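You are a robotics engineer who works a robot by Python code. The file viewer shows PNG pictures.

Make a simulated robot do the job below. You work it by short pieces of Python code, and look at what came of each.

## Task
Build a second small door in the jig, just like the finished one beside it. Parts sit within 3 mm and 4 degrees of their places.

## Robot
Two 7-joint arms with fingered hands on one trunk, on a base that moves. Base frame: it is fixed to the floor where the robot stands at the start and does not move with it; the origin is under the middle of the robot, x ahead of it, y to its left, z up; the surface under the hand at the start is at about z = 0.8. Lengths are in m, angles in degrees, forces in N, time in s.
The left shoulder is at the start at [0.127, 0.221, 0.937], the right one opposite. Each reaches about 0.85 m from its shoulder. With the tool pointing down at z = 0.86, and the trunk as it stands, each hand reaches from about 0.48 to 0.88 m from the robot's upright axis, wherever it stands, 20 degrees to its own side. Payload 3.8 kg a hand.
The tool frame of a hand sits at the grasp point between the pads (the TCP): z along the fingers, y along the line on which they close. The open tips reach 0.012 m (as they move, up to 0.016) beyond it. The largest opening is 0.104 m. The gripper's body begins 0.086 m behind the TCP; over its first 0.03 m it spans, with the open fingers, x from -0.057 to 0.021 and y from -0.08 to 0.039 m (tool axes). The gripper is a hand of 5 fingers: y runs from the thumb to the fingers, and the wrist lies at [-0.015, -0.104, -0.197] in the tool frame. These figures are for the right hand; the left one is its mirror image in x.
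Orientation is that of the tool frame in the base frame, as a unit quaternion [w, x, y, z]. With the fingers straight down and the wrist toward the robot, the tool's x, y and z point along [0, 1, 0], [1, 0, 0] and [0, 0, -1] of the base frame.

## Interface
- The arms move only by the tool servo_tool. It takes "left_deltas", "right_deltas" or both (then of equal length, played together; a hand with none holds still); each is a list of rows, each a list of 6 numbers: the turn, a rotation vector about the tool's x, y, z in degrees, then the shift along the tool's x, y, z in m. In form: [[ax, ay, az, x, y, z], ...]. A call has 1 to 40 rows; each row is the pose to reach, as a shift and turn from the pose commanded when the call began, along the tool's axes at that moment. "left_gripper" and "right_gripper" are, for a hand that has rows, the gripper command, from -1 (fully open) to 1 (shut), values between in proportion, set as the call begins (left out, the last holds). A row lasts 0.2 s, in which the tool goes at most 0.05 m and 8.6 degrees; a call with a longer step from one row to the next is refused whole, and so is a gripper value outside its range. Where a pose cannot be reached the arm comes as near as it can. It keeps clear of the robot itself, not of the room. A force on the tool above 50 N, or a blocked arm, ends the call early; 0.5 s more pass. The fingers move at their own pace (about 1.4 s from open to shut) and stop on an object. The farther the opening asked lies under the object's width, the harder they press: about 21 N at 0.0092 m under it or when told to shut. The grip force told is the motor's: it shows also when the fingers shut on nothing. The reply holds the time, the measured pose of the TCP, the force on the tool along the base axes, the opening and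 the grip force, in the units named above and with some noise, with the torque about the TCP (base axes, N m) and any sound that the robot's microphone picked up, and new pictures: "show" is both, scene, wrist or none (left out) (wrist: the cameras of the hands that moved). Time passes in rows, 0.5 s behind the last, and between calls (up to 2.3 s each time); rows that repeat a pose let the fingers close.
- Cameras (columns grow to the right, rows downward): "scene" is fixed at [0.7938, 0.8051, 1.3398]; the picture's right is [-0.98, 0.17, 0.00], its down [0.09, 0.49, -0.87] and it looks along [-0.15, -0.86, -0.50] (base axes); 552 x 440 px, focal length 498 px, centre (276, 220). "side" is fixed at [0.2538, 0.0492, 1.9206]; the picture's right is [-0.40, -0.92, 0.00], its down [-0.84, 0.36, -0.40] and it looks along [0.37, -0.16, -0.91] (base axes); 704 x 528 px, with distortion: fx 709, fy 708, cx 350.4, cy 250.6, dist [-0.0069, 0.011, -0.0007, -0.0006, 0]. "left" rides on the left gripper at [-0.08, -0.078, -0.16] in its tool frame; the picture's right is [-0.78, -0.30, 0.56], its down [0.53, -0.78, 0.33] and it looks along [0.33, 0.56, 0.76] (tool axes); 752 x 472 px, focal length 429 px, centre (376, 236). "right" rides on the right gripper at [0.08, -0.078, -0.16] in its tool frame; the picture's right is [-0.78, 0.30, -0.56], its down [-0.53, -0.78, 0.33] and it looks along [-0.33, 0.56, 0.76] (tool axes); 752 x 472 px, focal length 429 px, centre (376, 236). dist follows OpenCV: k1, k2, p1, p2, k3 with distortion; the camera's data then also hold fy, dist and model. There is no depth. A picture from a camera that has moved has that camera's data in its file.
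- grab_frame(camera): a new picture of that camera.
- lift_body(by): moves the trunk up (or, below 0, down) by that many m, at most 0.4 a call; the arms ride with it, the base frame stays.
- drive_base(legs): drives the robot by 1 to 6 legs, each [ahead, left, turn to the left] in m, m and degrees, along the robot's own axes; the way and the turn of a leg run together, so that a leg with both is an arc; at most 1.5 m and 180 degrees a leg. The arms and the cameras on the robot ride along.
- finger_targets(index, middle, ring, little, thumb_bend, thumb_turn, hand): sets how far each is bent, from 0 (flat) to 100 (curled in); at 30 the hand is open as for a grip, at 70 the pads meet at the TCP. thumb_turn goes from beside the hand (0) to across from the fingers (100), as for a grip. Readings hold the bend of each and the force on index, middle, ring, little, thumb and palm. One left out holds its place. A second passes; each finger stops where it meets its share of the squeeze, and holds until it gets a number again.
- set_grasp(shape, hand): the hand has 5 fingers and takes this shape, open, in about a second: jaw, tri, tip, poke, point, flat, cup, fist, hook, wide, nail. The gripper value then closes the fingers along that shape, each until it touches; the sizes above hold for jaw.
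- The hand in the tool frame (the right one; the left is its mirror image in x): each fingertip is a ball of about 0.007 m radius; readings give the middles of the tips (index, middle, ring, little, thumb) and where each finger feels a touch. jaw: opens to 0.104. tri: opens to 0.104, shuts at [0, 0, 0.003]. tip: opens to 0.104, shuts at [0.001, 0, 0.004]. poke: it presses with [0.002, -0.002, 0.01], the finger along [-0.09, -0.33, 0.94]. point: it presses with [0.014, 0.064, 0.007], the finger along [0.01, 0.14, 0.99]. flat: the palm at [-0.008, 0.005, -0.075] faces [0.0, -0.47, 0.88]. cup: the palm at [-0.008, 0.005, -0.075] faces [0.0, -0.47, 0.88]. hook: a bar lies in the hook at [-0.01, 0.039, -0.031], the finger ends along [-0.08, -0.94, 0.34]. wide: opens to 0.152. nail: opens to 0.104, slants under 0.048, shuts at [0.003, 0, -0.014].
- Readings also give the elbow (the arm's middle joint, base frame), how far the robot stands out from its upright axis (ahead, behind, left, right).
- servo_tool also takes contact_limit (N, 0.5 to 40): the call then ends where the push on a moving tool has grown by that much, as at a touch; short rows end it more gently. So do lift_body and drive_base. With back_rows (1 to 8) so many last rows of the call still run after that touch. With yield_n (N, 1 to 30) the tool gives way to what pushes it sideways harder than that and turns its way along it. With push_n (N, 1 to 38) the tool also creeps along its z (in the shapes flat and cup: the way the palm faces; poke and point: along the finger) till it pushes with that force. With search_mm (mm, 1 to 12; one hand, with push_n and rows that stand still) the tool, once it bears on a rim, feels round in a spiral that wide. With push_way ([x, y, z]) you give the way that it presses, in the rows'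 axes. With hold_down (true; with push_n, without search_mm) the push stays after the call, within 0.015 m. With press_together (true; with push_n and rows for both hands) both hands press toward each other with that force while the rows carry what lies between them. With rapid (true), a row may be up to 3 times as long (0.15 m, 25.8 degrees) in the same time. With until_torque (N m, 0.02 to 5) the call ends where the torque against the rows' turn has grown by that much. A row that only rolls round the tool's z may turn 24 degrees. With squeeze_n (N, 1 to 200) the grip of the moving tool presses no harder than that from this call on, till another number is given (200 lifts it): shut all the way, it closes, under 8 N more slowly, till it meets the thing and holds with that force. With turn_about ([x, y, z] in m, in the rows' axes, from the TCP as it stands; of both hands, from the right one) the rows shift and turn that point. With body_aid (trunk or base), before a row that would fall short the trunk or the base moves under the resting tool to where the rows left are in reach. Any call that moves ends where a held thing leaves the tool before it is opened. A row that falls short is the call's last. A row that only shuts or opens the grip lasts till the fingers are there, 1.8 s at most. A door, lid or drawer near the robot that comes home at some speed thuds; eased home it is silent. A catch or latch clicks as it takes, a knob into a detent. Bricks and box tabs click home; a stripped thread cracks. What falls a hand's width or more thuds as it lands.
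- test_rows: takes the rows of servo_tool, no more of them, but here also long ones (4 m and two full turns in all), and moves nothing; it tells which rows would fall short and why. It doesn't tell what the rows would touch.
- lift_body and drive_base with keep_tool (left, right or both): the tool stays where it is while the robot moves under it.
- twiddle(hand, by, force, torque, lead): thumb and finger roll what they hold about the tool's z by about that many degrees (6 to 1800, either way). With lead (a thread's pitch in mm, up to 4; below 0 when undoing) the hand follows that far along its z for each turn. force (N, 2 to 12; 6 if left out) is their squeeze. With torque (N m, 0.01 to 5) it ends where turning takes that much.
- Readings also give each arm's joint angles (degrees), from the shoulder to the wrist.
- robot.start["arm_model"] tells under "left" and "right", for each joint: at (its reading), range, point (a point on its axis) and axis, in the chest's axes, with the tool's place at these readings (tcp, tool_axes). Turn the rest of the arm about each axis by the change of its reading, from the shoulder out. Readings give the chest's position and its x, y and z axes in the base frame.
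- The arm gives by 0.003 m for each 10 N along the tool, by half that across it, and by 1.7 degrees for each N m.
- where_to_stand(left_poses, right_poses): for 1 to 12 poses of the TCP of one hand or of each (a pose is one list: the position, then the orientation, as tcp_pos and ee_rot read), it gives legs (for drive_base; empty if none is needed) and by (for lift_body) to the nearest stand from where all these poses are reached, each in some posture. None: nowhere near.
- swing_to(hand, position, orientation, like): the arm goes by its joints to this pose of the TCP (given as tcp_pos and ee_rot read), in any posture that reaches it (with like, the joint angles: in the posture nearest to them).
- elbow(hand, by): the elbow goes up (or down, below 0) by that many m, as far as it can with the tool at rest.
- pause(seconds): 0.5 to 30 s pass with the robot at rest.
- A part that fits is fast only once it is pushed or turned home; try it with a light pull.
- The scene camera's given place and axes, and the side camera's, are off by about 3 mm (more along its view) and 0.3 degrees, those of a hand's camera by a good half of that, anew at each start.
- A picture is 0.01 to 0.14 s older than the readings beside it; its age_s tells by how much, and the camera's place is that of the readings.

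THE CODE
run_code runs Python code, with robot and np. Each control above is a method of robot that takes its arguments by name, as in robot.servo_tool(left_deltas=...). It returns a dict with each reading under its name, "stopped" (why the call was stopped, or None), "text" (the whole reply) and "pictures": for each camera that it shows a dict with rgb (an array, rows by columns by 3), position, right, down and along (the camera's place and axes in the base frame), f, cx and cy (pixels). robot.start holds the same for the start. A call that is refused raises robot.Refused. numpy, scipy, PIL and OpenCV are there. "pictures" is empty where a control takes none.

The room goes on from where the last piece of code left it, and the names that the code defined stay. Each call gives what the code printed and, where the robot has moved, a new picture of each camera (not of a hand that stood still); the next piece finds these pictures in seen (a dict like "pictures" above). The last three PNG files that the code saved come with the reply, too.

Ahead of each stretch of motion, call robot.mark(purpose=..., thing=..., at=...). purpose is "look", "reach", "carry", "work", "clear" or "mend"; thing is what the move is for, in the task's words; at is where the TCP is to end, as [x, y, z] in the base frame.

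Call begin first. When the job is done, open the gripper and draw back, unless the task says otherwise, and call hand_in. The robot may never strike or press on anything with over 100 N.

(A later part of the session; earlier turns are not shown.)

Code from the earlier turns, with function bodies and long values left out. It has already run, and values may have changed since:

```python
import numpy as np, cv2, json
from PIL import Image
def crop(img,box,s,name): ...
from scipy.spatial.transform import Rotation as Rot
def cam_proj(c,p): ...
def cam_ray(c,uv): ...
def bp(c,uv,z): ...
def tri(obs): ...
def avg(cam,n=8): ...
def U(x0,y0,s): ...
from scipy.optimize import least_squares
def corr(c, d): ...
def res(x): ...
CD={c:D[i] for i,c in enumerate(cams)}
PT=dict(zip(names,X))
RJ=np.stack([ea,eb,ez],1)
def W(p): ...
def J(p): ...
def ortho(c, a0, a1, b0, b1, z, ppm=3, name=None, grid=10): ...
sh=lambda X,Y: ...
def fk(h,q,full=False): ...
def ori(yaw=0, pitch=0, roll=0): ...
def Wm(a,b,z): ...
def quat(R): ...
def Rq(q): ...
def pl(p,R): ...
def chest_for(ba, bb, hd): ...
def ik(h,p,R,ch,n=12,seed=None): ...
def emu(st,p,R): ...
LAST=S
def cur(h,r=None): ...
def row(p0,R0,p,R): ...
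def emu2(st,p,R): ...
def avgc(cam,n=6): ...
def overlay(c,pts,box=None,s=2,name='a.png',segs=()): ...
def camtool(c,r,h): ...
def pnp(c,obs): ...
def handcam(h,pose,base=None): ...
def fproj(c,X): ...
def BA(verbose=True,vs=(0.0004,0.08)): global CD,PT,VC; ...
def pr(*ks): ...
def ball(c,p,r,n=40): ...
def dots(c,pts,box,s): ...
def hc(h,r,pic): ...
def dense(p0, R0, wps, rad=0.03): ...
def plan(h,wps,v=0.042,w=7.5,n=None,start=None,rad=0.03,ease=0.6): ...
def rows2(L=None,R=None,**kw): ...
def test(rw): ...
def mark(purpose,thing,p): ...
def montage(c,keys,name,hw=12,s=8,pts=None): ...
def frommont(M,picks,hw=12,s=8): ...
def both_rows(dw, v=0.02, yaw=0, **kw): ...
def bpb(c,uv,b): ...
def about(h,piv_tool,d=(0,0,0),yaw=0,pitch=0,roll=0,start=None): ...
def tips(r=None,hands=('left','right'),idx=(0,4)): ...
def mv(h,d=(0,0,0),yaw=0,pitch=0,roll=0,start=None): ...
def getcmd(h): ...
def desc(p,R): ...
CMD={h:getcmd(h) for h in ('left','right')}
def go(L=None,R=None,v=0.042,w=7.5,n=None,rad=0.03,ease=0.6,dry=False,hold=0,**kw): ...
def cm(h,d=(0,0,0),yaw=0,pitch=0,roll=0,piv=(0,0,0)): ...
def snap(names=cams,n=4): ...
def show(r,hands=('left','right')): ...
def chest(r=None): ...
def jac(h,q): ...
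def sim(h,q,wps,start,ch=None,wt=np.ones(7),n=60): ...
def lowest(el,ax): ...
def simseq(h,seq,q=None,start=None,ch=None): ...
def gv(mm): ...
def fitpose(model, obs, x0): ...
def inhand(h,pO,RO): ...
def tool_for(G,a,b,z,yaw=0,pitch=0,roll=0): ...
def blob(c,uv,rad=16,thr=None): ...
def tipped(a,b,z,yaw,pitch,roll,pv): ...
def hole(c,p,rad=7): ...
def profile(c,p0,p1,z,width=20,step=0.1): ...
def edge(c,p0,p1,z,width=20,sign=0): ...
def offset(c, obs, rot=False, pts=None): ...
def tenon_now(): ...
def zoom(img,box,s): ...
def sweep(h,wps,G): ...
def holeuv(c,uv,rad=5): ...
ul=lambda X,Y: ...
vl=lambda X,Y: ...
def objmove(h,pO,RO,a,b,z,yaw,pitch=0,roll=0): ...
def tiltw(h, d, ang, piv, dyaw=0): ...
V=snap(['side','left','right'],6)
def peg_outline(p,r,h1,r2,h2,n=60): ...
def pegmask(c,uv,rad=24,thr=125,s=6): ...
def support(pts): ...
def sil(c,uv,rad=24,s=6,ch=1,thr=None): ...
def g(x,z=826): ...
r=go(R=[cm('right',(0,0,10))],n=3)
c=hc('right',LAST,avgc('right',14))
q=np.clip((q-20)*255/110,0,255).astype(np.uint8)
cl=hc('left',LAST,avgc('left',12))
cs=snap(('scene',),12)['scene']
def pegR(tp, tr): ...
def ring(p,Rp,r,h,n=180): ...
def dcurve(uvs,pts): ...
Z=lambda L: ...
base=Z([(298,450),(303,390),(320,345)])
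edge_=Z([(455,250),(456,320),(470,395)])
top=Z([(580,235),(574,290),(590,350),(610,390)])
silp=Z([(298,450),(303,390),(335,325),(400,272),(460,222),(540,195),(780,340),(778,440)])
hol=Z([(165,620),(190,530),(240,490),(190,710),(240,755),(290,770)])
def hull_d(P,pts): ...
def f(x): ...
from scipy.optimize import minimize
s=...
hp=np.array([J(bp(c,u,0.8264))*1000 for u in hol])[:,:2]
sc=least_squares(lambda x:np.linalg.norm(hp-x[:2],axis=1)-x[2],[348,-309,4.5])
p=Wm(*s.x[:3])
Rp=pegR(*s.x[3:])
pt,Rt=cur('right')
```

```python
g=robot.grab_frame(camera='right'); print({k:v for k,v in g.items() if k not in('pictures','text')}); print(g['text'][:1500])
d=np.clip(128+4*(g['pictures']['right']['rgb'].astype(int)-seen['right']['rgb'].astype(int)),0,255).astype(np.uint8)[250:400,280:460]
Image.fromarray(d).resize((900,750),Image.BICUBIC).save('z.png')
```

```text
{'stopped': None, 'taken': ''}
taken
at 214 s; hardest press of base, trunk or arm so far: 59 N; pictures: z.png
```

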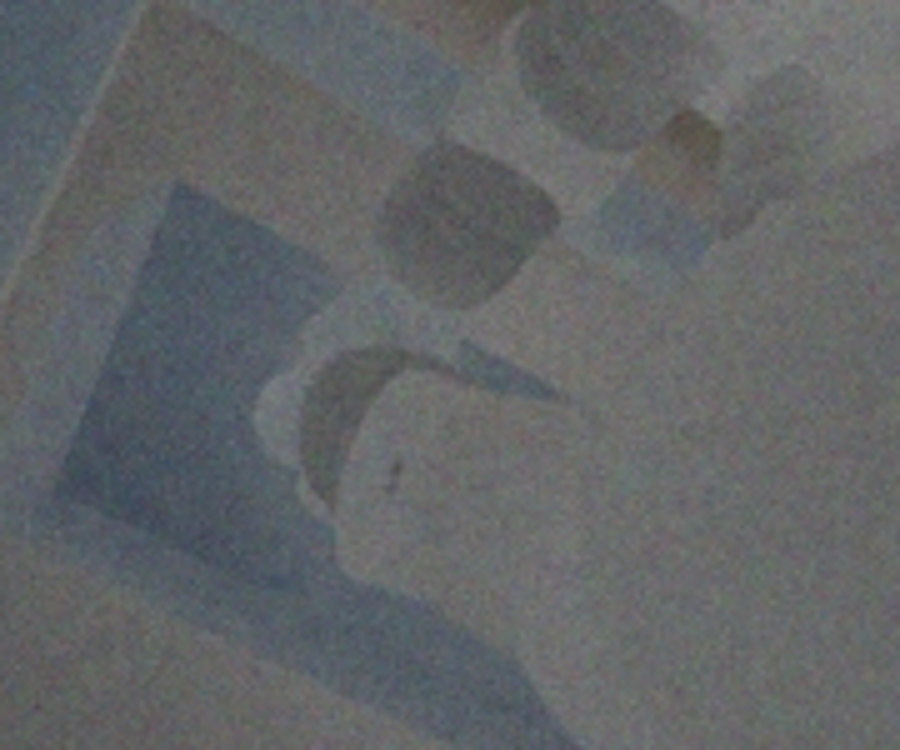

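```python
L_=[]
for k,v in list(globals().items()):
    if isinstance(v,dict):
        if 'rgb' in v and v['rgb'].shape[1]==752: L_.append((k,v))
        else:
            for kk,vv in v.items():
                if isinstance(vv,dict) and 'rgb' in vv and vv['rgb'].shape[1]==752: L_.append((k+'.'+str(kk),vv))
seenid=set(); L2=[]
for k,v in L_:
    h=v['rgb'][::16,::16].tobytes()
    if h not in seenid: seenid.add(h); L2.append((k,v))
print(len(L2),[k for k,v in L2])
n=len(L2); cols=6; rows=(n+cols-1)//cols
M=np.zeros((rows*157,cols*250,3),np.uint8)
for i,(k,v) in enumerate(L2):
    t=cv2.resize(v['rgb'],(250,157),interpolation=cv2.INTER_AREA); cv2.putText(t,k,(3,150),0,0.5,(255,255,0),1); M[i//cols*157:(i//cols+1)*157,i%cols*250:(i%cols+1)*250]=t
Image.fromarray(M).save('z.png')
```

```text
27 ['seen.right', 'seen.left', 'A0.left', 'A0.right', 'c', 'A1.left', 'A1.right', 'c2', 'A2.left', 'A2.right', '_', 'A3.left', 'A3.right', 'A4.left', 'A4.right', 'cR', 'cL', 'A5.left', 'A5.right', 'V.left', 'V.right', 'A6.left', 'A6.right', 'C.left', 'C.right', 'cl', 'Cg']
at 214 s; hardest press of base, trunk or arm so far: 59 N; pictures: z.png
```

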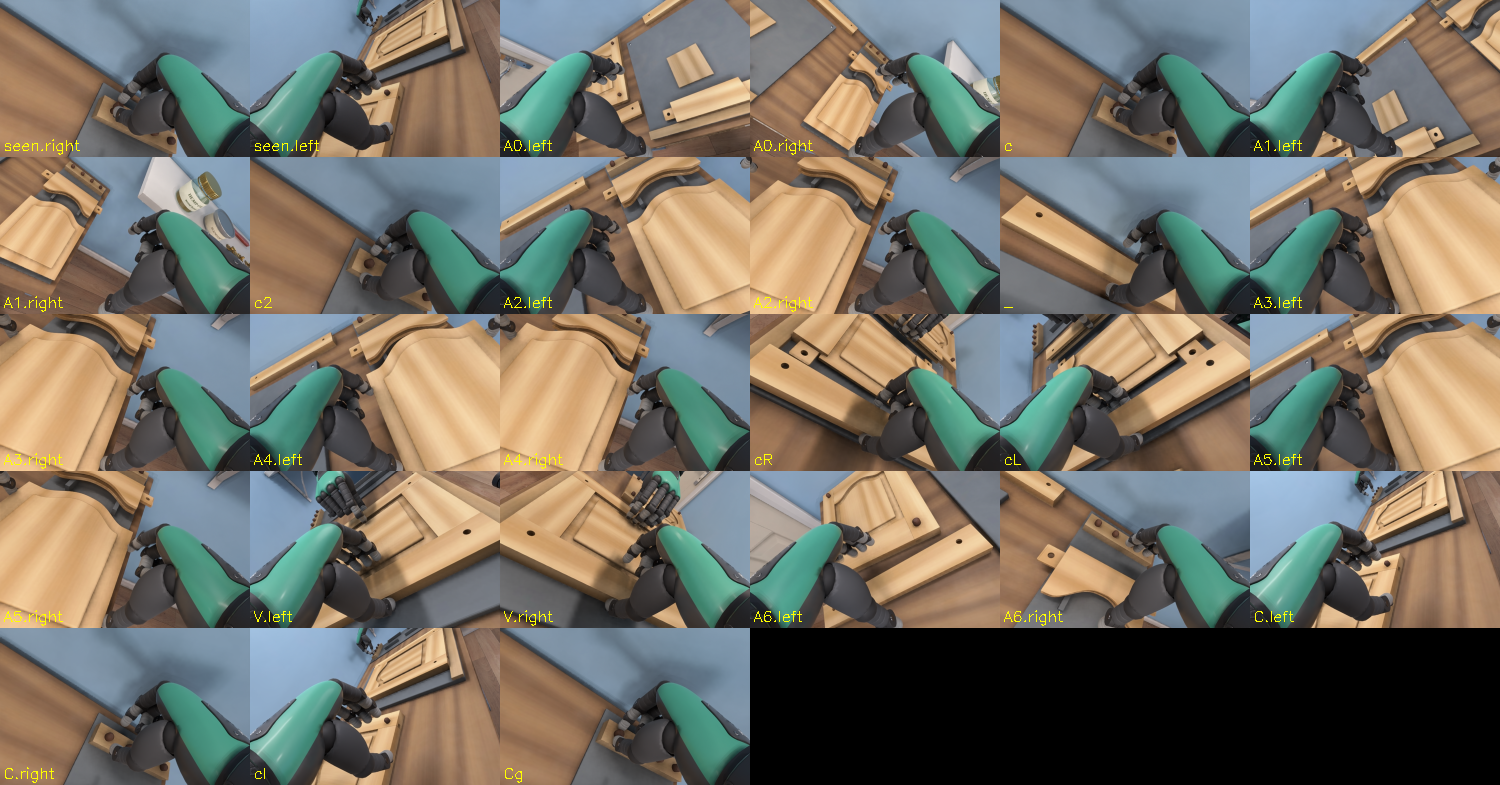

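```python
def gam(im,g=0.6): return (255*(im/255.0)**g).astype(np.uint8)
crop(gam(V['right']['rgb']),(340,70,480,190),8,'z.png')
crop(gam(V['left']['rgb']),(260,70,380,180),8,'z2.png')
cs=snap(('scene','side'),16)
a=gam(cs['scene']['rgb'][225:315,310:400]); b=gam(cs['side']['rgb'][345:435,70:160])
Image.fromarray(np.hstack([a,b])).resize((1620,810),Image.BICUBIC).save('z3.png')
```

```text
at 214 s; hardest press of base, trunk or arm so far: 59 N; pictures: z.png, z2.png, z3.png
```

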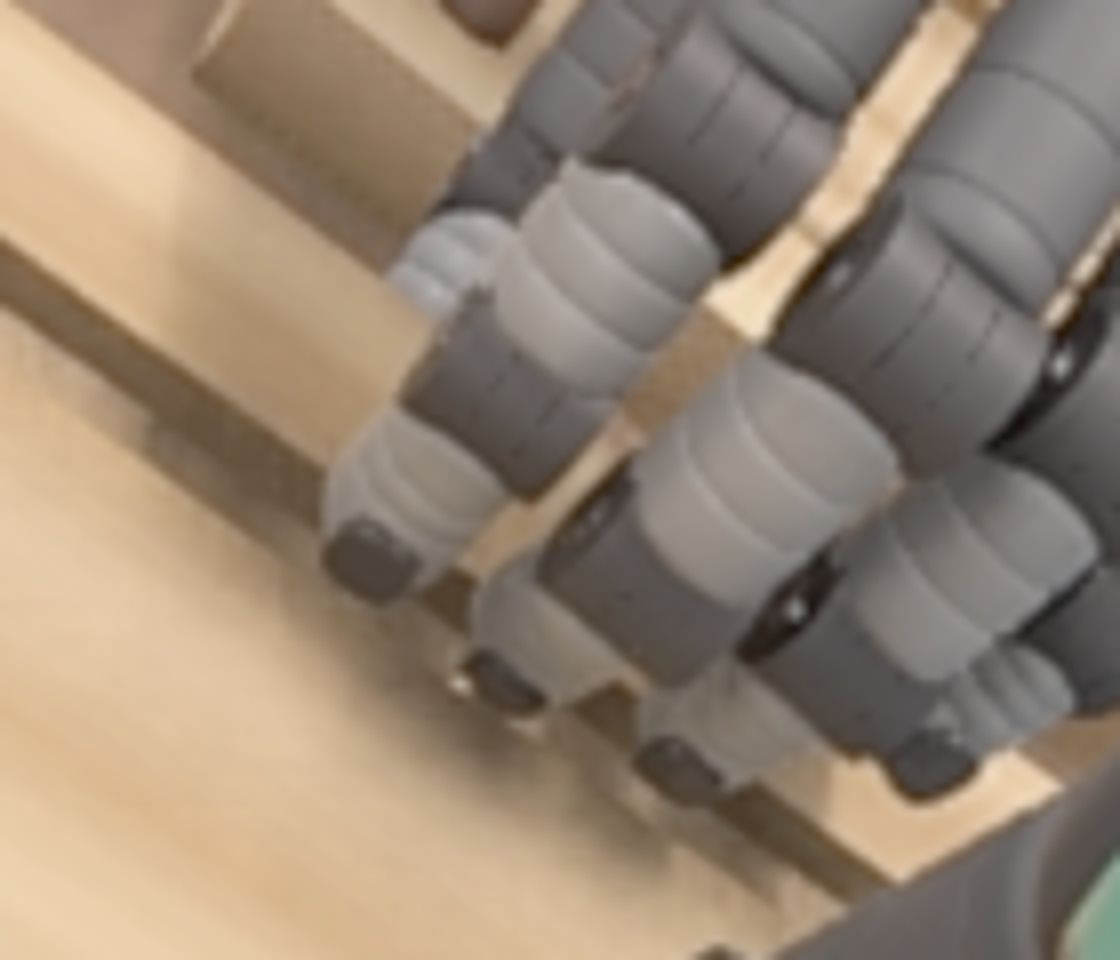

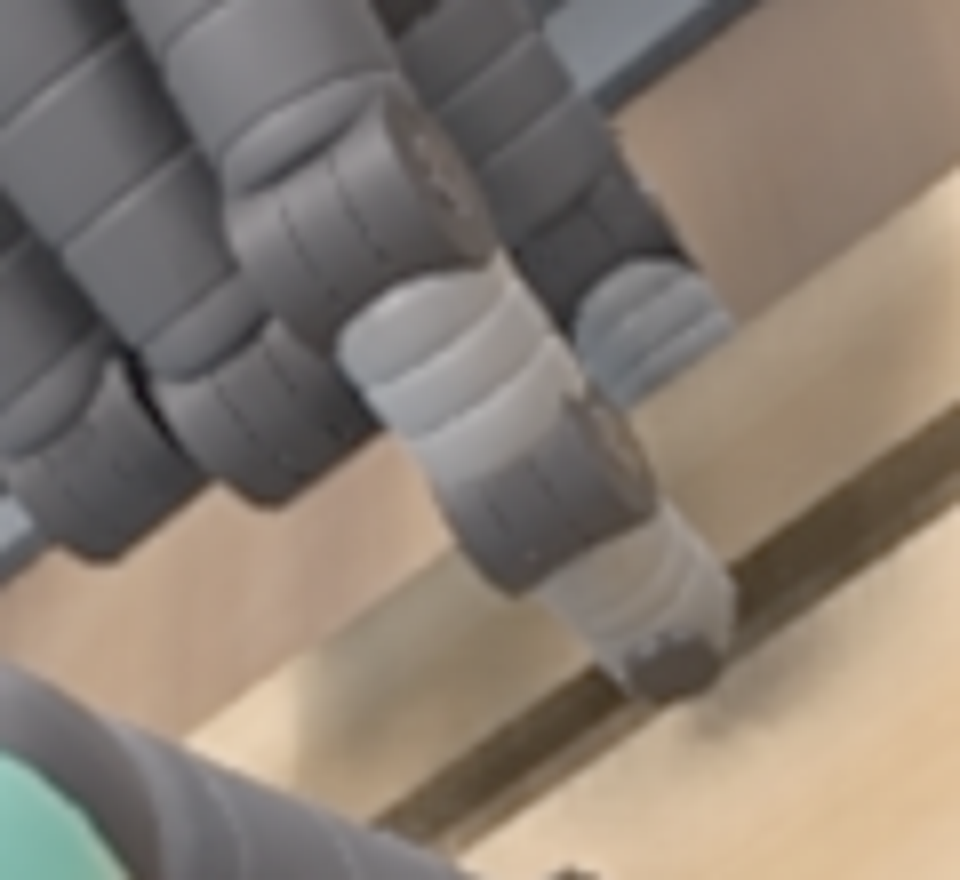

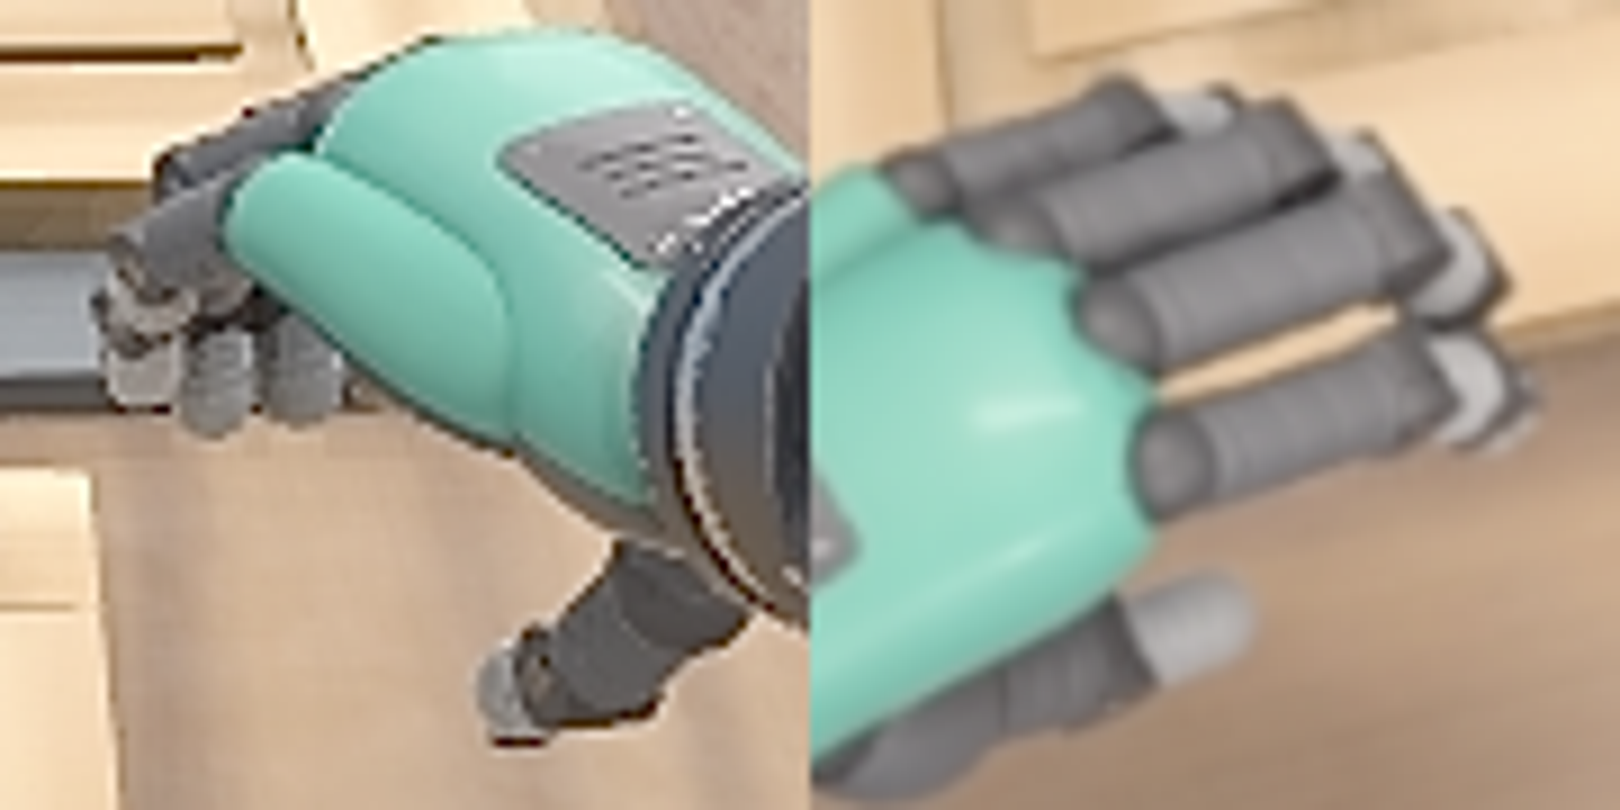

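```python
w1=cm('right',(-2.5,-0.5,-3.0)); w2=cm('right',(-4.6,-1.0,-9.5))
mark('mend','first peg',w2[0])
r=go(R=[(w1[0],w1[1],0.001),w2],n=3,squeeze_n=1.2)
tips(hands=('right',)); print(r['right_fingertips'],r['right_touch'])
c=hc('right',LAST,avgc('right',8))
crop(gam(c['rgb'],0.75),(290,250,420,380),7,'z.png')
cl=hc('left',LAST,avgc('left',12)); crop(cl['rgb'],(335,30,415,110),11,'z2.png')
```

```text
t 214.6 stopped None
  right [ 348.  -310.4  841.9] yaw -0.0 pitch 0.2 roll 0.2 F [0.2 0.  4. ] M [-0.02 -0.01 -0.03] open 0.0078 ff [2.8, 0.0, 0.1, 0.1, 2.1, 0.1] q [123.  33. -86.  63.  74. -68.  31.]
   ["right joints allow a turn about the tool's z of: [70.0, -50.0]", 'hardest press of base, trunk or arm so far: 59 N', 'stops so far: 1']
   elbows [[-304.0, 415.0, 945.0], [-50.0, -460.0, 976.0]]
    right 0 tip [ 358.9 -309.5  838. ] touch [ 355.3 -309.5  835.1] bend 67.0
    right 4 tip [ 338.  -310.4  839.9] touch [ 343.5 -310.1  834.3] bend 68.0
[[0.0009, 0.0109, 0.0039], [-0.0085, -0.0039, -0.0526], [-0.025, -0.0065, -0.0598], [-0.0359, -0.0067, -0.0656], [0.0, -0.01, 0.002]] [[0.0009, 0.0073, 0.0068], None, None, None, [0.0003, -0.0045, 0.0076]]
at 215 s; hardest press of base, trunk or arm so far: 59 N; pictures: scene, right, side, z.png, z2.png
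```

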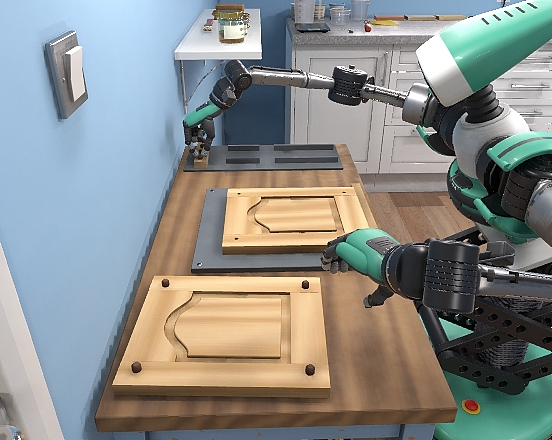

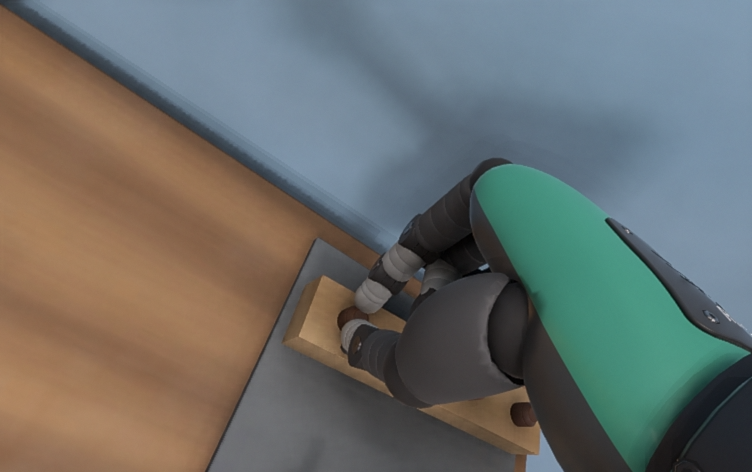

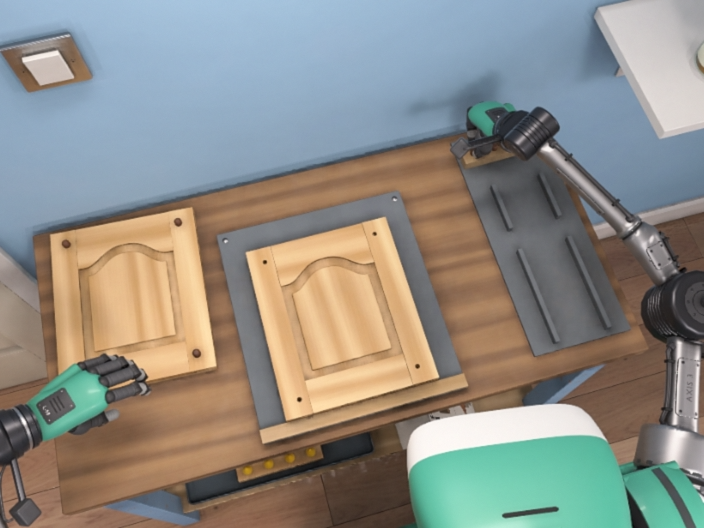

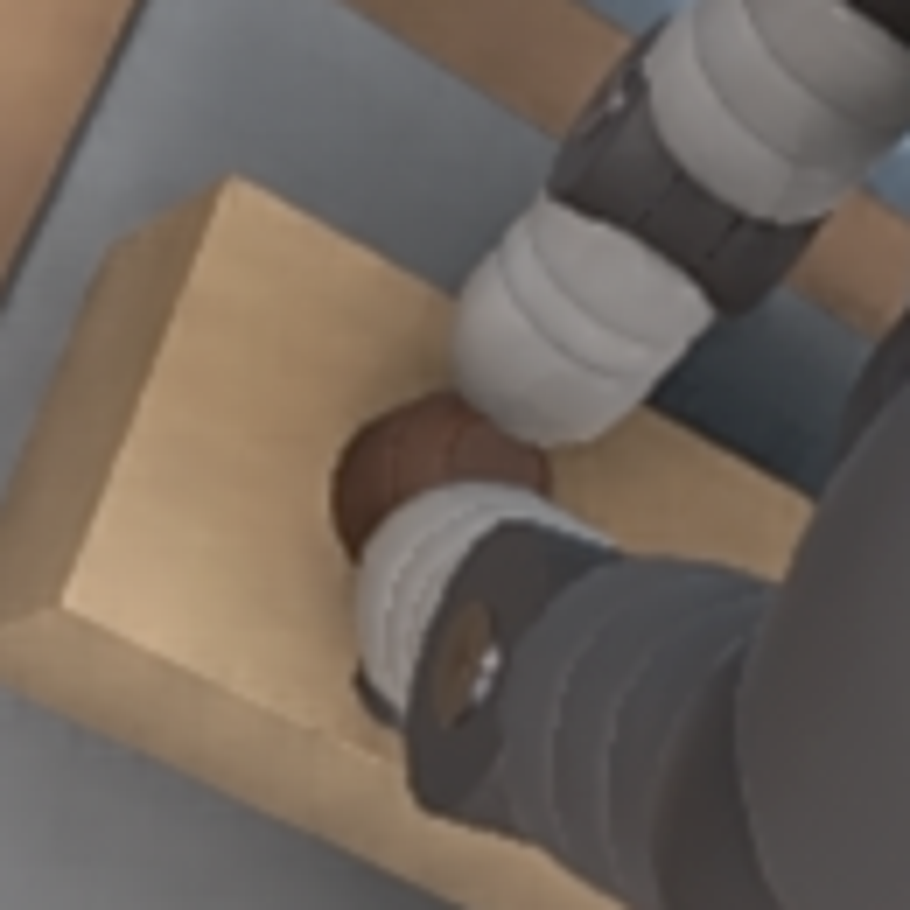

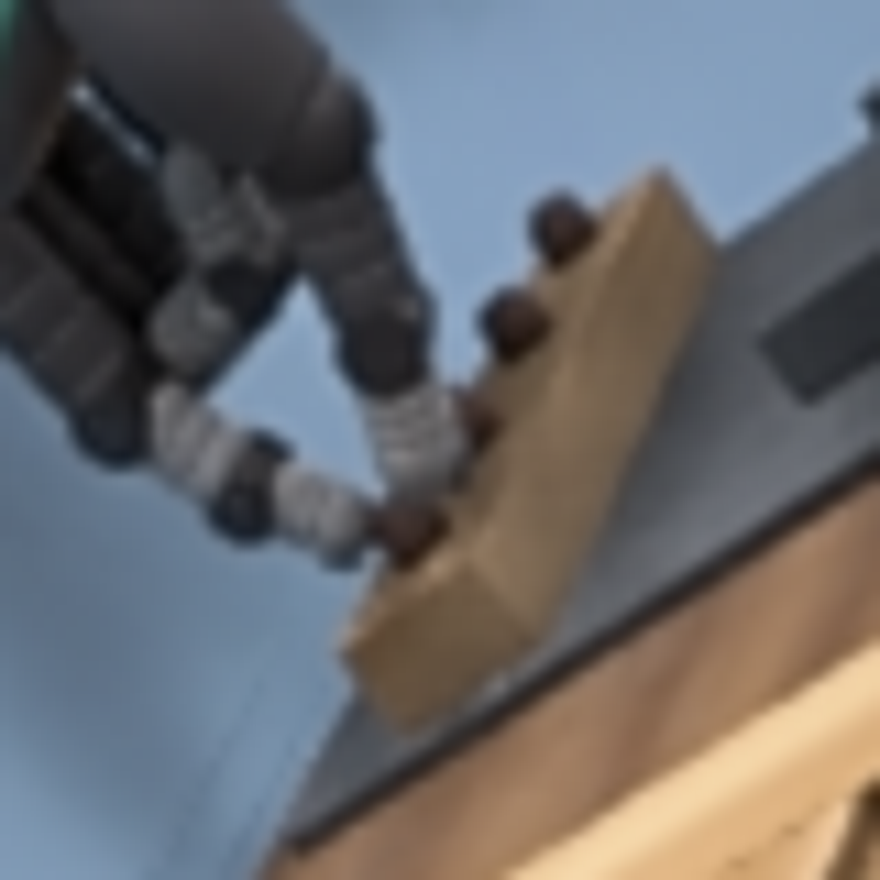

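```python
crop(gam(c['rgb'],0.75),(470,385,560,472),8,'z2.png')
for z in (826.4,826.8):
    FL=J(bp(c,(323.1,275.0),z/1000))*1000; NL=J(bp(c,(298.9,336.7),z/1000))*1000
    print(z,np.round(FL,1),np.round(NL,1),np.linalg.norm(FL-NL))
print(desc(*CMD['right']),desc(*cur('right')))
```

```text
826.4 [ 362.7 -289.6  826.4] [ 330.7 -290.7  826.4] 32.09334570587853
826.8 [ 362.5 -289.5  826.8] [ 330.5 -290.5  826.8] 32.02088891880116
[ 348.3 -310.3  838.7] yaw -0.01 pitch -0.02 roll 0.02 [ 348.  -310.4  841.9] yaw -0.03 pitch 0.15 roll 0.17
at 215 s; hardest press of base, trunk or arm so far: 59 N; pictures: z2.png
```

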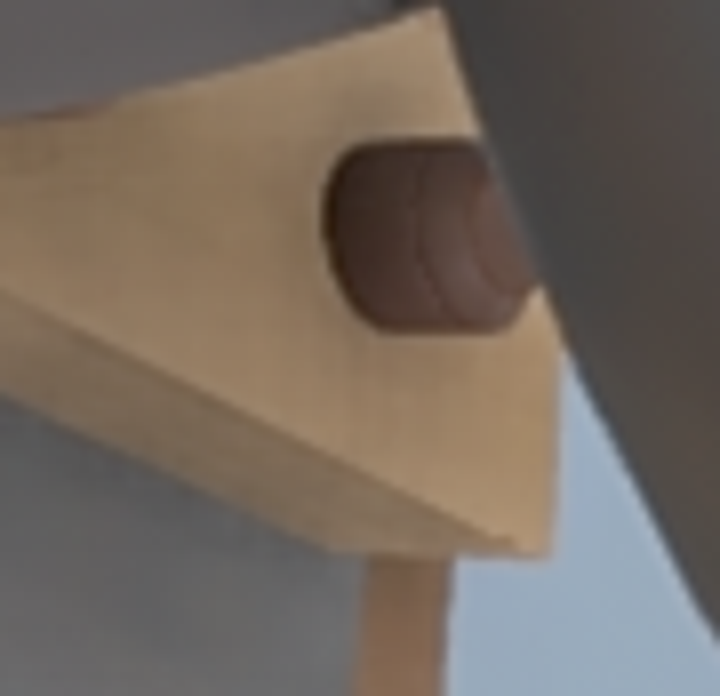

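```python
BLK={'FL':(16,80,0),'NL':(-16,80,0),'FR':(16,-80,0),'NR':(-16,-80,0),'FLb':(16,80,-20),'NLb':(-16,80,-20),'NRb':(-16,-80,-20),'t1':(0,60,10.8),'t2':(0,20,10.8),'t3':(0,-20,10.8),'t4':(0,-60,10.8)}
def blkpt(x,q):
    Q=Rot.from_euler('z',x[3],degrees=True).as_matrix(); return np.array(x[:3])+Q@np.array(q,float)
def blkfit(c,obs,x0=(350,-369.5,826.5,2)):
    f=lambda x:np.concatenate([cam_proj(c,Wm(*blkpt(x,BLK[k])))[0]-uv for k,uv in obs.items()])
    s=least_squares(f,x0); print('block',np.round(s.x,2),'res',np.round(s.fun,1),'pegs',[np.round(blkpt(s.x,(0,b,0)),1).tolist() for b in(60,20,-20,-60)]); return s.x
xb=blkfit(c,{'FL':(323.1,275.0),'NL':(298.9,336.7),'NR':(538.9,454.75),'FLb':(290+112/7,250+247/7)})
tips(hands=('right',))
```

```text
block [ 349.23 -369.93  827.23    2.01] res [ 0.3 -0.1  0.3 -0.  -0.1  0.1 -0.6  0.1] pegs [[347.1, -310.0, 827.2], [348.5, -349.9, 827.2], [349.9, -389.9, 827.2], [351.3, -429.9, 827.2]]
    right 0 tip [ 358.9 -309.5  838. ] touch [ 355.3 -309.5  835.1] bend 67.0
    right 4 tip [ 338.  -310.4  839.9] touch [ 343.5 -310.1  834.3] bend 68.0
at 215 s; hardest press of base, trunk or arm so far: 59 N; pictures: none, as the robot has not moved
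```

```python
r=robot.servo_tool(right_deltas=[[0,0,0,0,0,0.0005],[0,0,0,0,0,0.001],[0,0,0,0,0,0.001],[0,0,0,0,0,0.001]],right_gripper=gv(17),push_n=2.5); show(r,['right'])
tips(hands=('right',)); print(r['right_fingertips'],r['right_touch'])
CMD['right']=getcmd('right'); print(desc(*CMD['right']))
c=hc('right',LAST,avgc('right',8))
crop(gam(c['rgb'],0.75),(290,250,420,380),7,'z.png'); crop(gam(c['rgb'],0.75),(470,385,560,472),8,'z2.png')
```

```text
t 216.5 stopped None
  right [ 347.4 -311.1  837.1] yaw -0.0 pitch 0.1 roll 0.2 F [ 0.4 -0.4  1.7] M [ 0.01 -0.01  0.03] open 0.0152 ff [1.2, 0.0, 0.1, 0.0, 1.1, 0.0] q [122.  33. -86.  63.  73. -68.  32.]
   ["right joints allow a turn about the tool's z of: [60.0, -50.0]", 'hardest press of base, trunk or arm so far: 59 N', 'stops so far: 1']
   elbows [[-304.0, 415.0, 945.0], [-53.0, -459.0, 975.0]]
    right 0 tip [ 363.1 -311.3  833.9] touch [ 363.1 -311.6  825.8] bend 62.0
    right 4 tip [ 332.  -311.3  834.2] touch [ 331.7 -310.9  825.5] bend 65.0
[[-0.0002, 0.0156, 0.0032], [-0.0093, -0.0043, -0.0475], [-0.0245, -0.0064, -0.056], [-0.0362, -0.0086, -0.0619], [-0.0002, -0.0155, 0.0029]] [[-0.0005, 0.0156, 0.0113], None, None, None, [0.0002, -0.0158, 0.0116]]
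[ 348.6 -310.5  836.1] yaw -0.01 pitch -0.02 roll 0.00
at 216 s; hardest press of base, trunk or arm so far: 59 N; pictures: scene, right, side, z.png, z2.png
```

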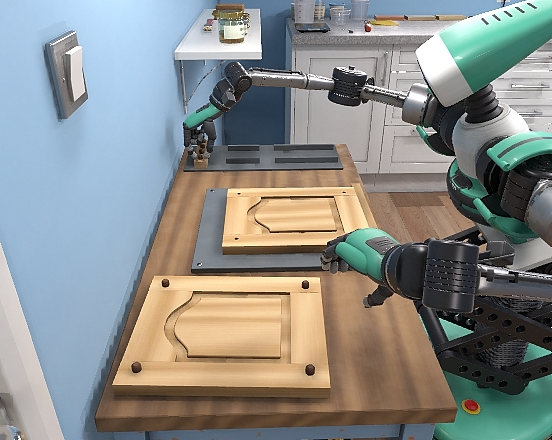

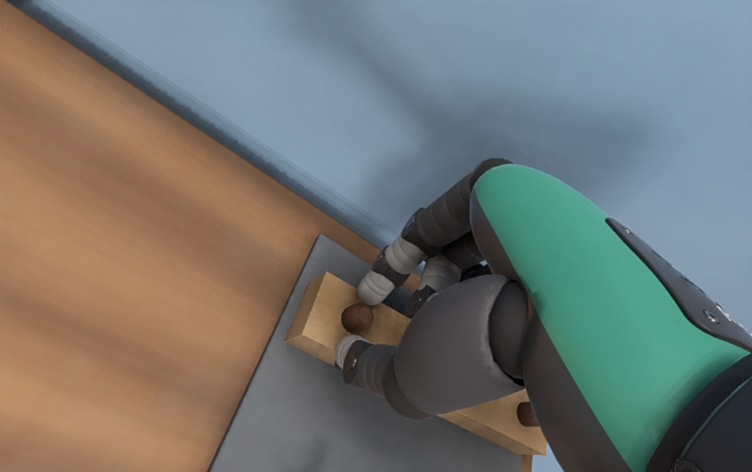

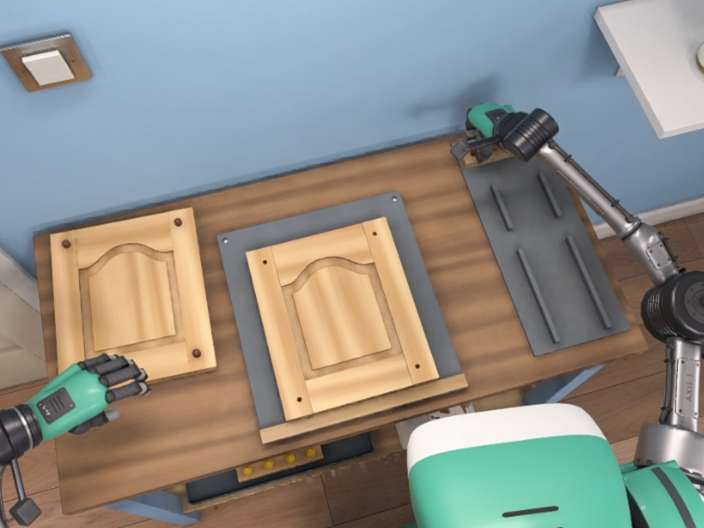

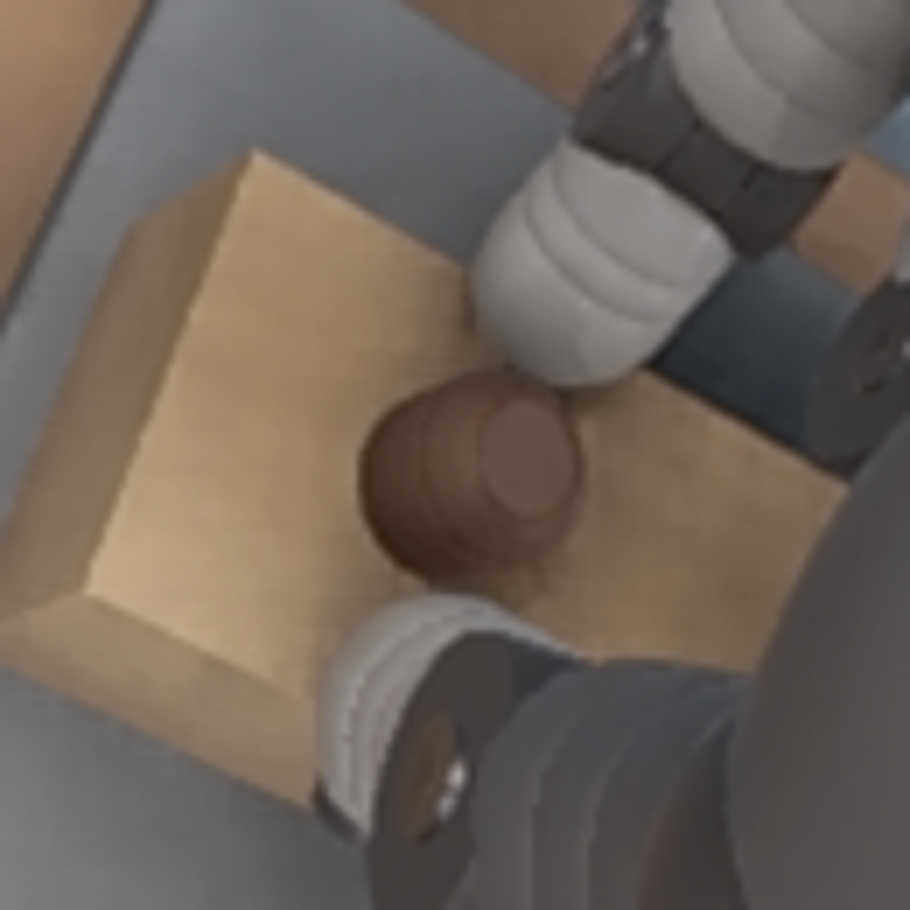

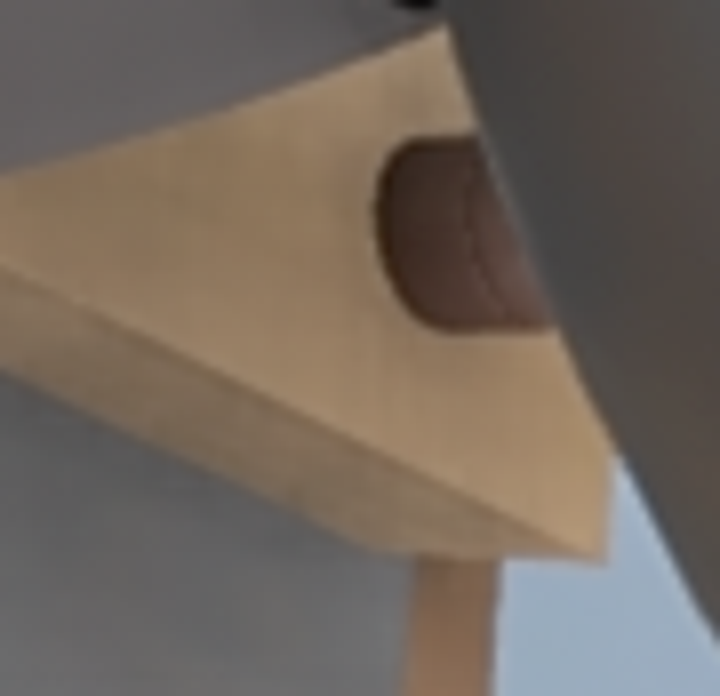

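```python
def intool(c,uv,zt,r=None):
    p,R=cur('right',r); o=R.T@(c['position']-p); d=R.T@cam_ray(c,uv); return (o+d*(zt/1000-o[2])/d[2])*1000
print('peg top',np.round(intool(c,(365.0,315.1),0.65),1),np.round(intool(c,(365.0,315.1),-0.5),1))
xb=blkfit(c,{'FL':(290+254/7,250+147/7),'NL':(290+86/7,250+592/7),'NR':(470+605/8,385+563/8),'FLb':(290+130/7,250+228/7)})
mark('reach','first peg',CMD['right'][0])
r=robot.servo_tool(right_deltas=[[0,0,0,0,0,0]],right_gripper=1,squeeze_n=1.5); show(r,['right'])
tips(hands=('right',)); print(r['right_fingertips'],r['right_touch'])
c=hc('right',LAST,avgc('right',8))
crop(gam(c['rgb'],0.75),(290,250,420,380),7,'z.png')
```

```text
peg top [-0.1  0.7  0.7] [ 0.5  0.1 -0.5]
block [ 348.43 -369.72  827.52    1.97] res [ 0.4  0.5 -0.1 -0.2  0.1 -0.  -0.4 -0.2] pegs [[346.4, -309.8, 827.5], [347.7, -349.7, 827.5], [349.1, -389.7, 827.5], [350.5, -429.7, 827.5]]
t 217.2 stopped None
  right [ 347.5 -311.   837.6] yaw -0.0 pitch 0.1 roll 0.2 F [-0.2 -0.   2.1] M [-0.01 -0.03 -0.02] open 0.009 ff [3.3, 0.0, 0.0, 0.1, 2.8, 0.1] q [122.  33. -86.  63.  73. -68.  32.]
   ["right joints allow a turn about the tool's z of: [60.0, -50.0]", 'hardest press of base, trunk or arm so far: 59 N', 'stops so far: 1']
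   elbows [[-304.0, 415.0, 945.0], [-50.0, -460.0, 975.0]]
    right 0 tip [ 362.2 -312.   832.7] touch [ 363.2 -314.1  826.8] bend 62.0
    right 4 tip [ 333.8 -310.8  832.7] touch [ 332.4 -316.1  825.6] bend 67.0
[[-0.001, 0.0147, 0.0049], [-0.0093, -0.0043, -0.0475], [-0.0245, -0.0064, -0.056], [-0.0362, -0.0082, -0.0629], [0.0002, -0.0137, 0.0049]] [[-0.0031, 0.0157, 0.0108], None, None, None, [-0.0052, -0.0151, 0.012]]
at 217 s; hardest press of base, trunk or arm so far: 59 N; pictures: scene, right, side, z.png
```

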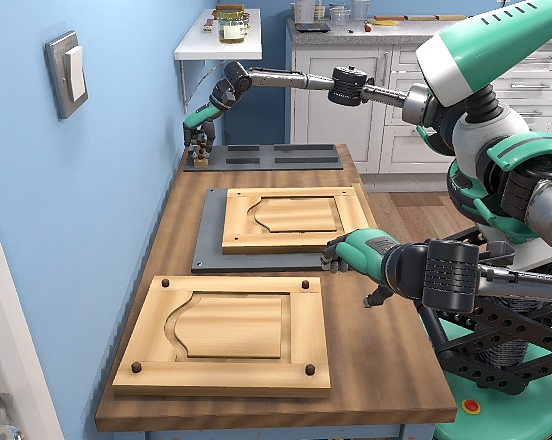

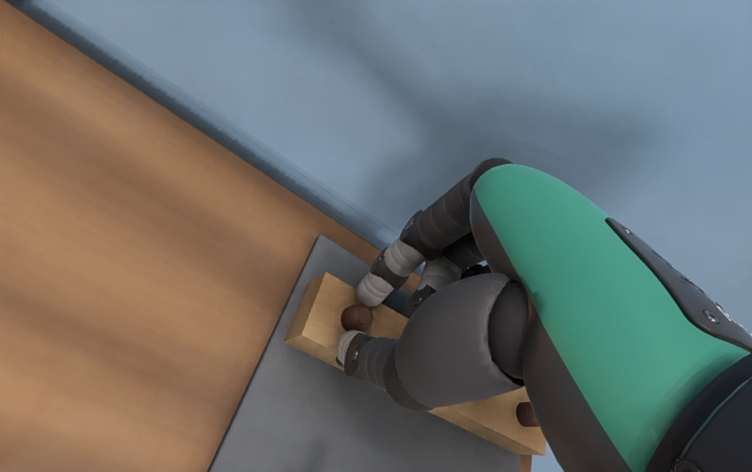

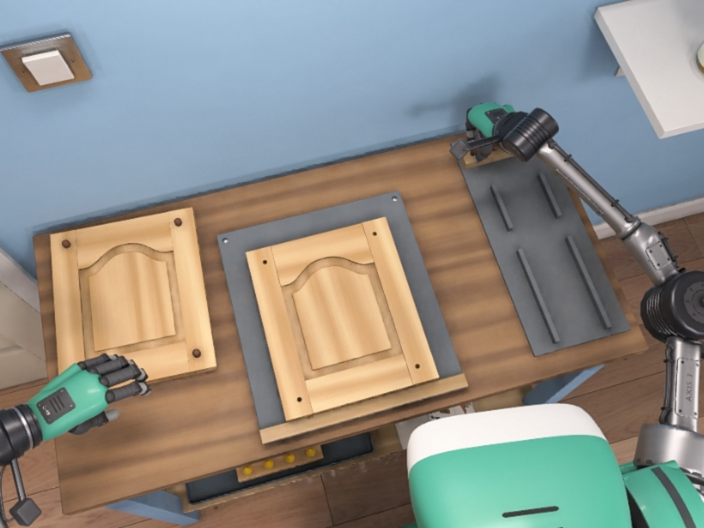

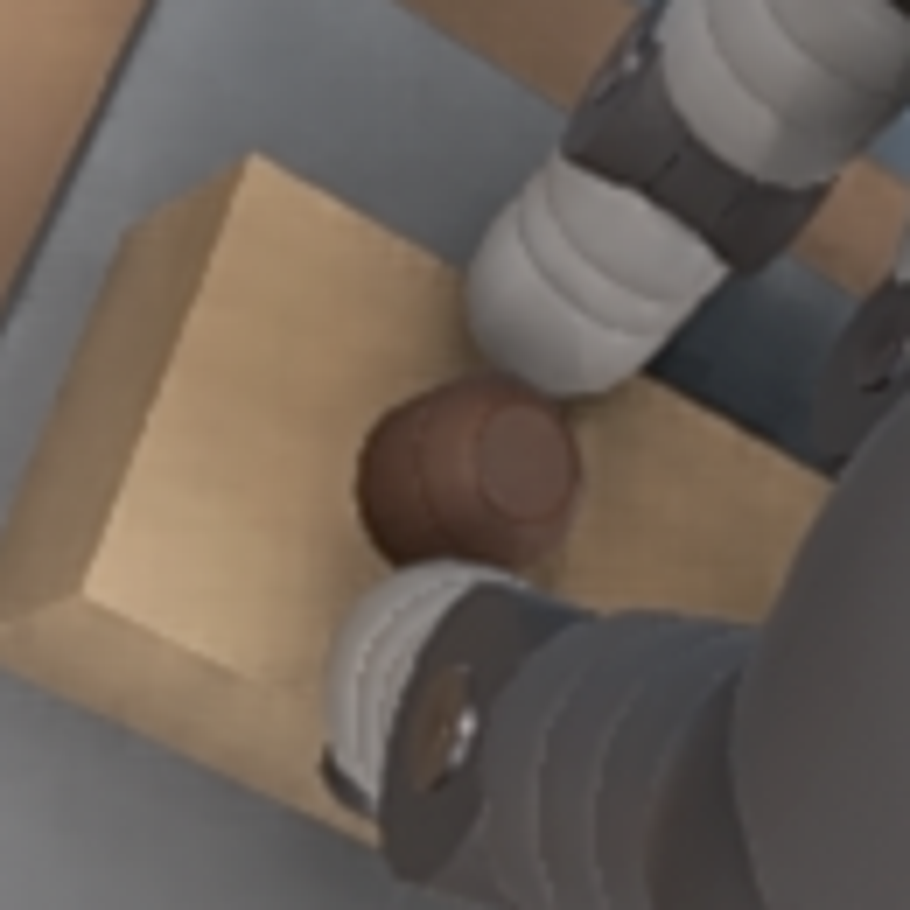

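```python
p,R=cur('right')
Zc=lambda uv:np.round((np.array(uv)-[290,250])*7)
for nm,t in (('idx before',(-0.2,15.6,3.2)),('th before',(-0.2,-15.5,2.9)),('idx after',(-1,14.7,4.9)),('th after',(0.2,-13.7,4.9))):
    print(nm,Zc(cam_proj(c,p+R@np.array(t)/1000)[0]))
for nm,uv in (('idx before',(573,283)),('th before',(443,720)),('idx after',(571,294)),('th after',(453,686))):
    print(nm,[np.round(intool(c,np.array(uv)/7+[290,250],z),1).tolist() for z in(2,3,4)])
print(CD['right'])
cl=hc('left',LAST,avgc('left',16)); crop(gam(cl['rgb'],0.8),(350,55,400,100),18,'z2.png')
```

```text
idx before [574. 271.]
th before [427. 693.]
idx after [565. 294.]
th after [415. 668.]
idx before [[0.1, 14.1, 2.0], [-0.3, 14.7, 3.0], [-0.8, 15.2, 4.0]]
th before [[-1.4, -16.8, 2.0], [-1.9, -16.5, 3.0], [-2.4, -16.1, 4.0]]
idx after [[0.0, 13.3, 2.0], [-0.5, 13.9, 3.0], [-1.0, 14.4, 4.0]]
th after [[-1.3, -14.6, 2.0], [-1.8, -14.2, 3.0], [-2.3, -13.9, 4.0]]
[ 0.0008 -0.0008 -0.0012 -0.0005  0.0032  0.003 ]
at 217 s; hardest press of base, trunk or arm so far: 59 N; pictures: z2.png
```

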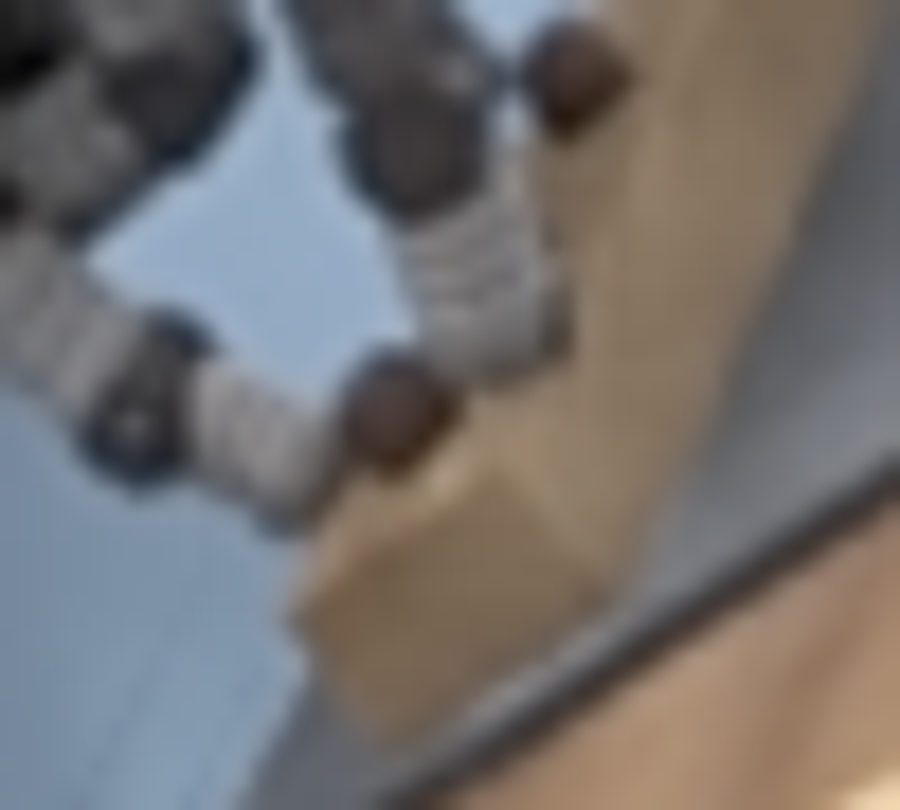

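```python
mark('mend','first peg',Wm(348,-310.3,838.5))
r=go(R=[cm('right',(-0.2,0.5,3.6))],n=2,right_gripper=gv(18))
tips(hands=('right',))
r=robot.servo_tool(right_deltas=[[0,0,0,0,0,0]],right_gripper=gv(10.5)); show(r,['right'])
tips(hands=('right',)); print(r['right_fingertips'],r['right_touch'])
c=hc('right',LAST,avgc('right',8)); Ca=c
crop(gam(c['rgb'],0.75),(290,250,420,380),7,'z.png')
```

```text
t 218.2 stopped None
  right [ 347.7 -309.7  838.1] yaw -0.0 pitch -0.0 roll 0.2 F [ 0.6 -0.6 -0.3] M [0.01 0.03 0.02] open 0.0191 ff [0.0, 0.0, 0.0, 0.0, 0.1, 0.0] q [122.  33. -86.  63.  73. -69.  32.]
   ["right joints allow a turn about the tool's z of: [60.0, -50.0]", 'hardest press of base, trunk or arm so far: 59 N', 'stops so far: 1']
   elbows [[-304.0, 415.0, 945.0], [-50.0, -461.0, 974.0]]
    right 0 tip [ 363.3 -309.7  833.5] touch None bend 63.0
    right 4 tip [ 330.3 -309.8  835. ] touch None bend 63.0
t 219.3 stopped None
  right [ 347.8 -309.6  838.4] yaw -0.0 pitch 0.1 roll 0.2 F [ 0.2  0.  -0.1] M [-0.02 -0.01  0.03] open 0.0135 ff [0.7, 0.2, 0.0, 0.0, 0.6, 0.1] q [122.  33. -86.  63.  73. -69.  32.]
   ["right joints allow a turn about the tool's z of: [60.0, -50.0]", 'hardest press of base, trunk or arm so far: 59 N', 'stops so far: 1']
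   elbows [[-304.0, 415.0, 945.0], [-50.0, -461.0, 974.0]]
    right 0 tip [ 360.5 -308.7  834.3] touch [ 354.9 -309.5  833.1] bend 65.0
    right 4 tip [ 334.3 -309.1  836.3] touch [ 341.8 -309.4  834.4] bend 65.0
[[0.0009, 0.0126, 0.0041], [-0.0092, -0.0039, -0.0495], [-0.0242, -0.0066, -0.0571], [-0.0349, -0.0078, -0.0631], [0.0005, -0.0135, 0.0021]] [[0.0001, 0.007, 0.0053], None, None, None, [0.0002, -0.0061, 0.004]]
at 219 s; hardest press of base, trunk or arm so far: 59 N; pictures: scene, right, side, z.png
```

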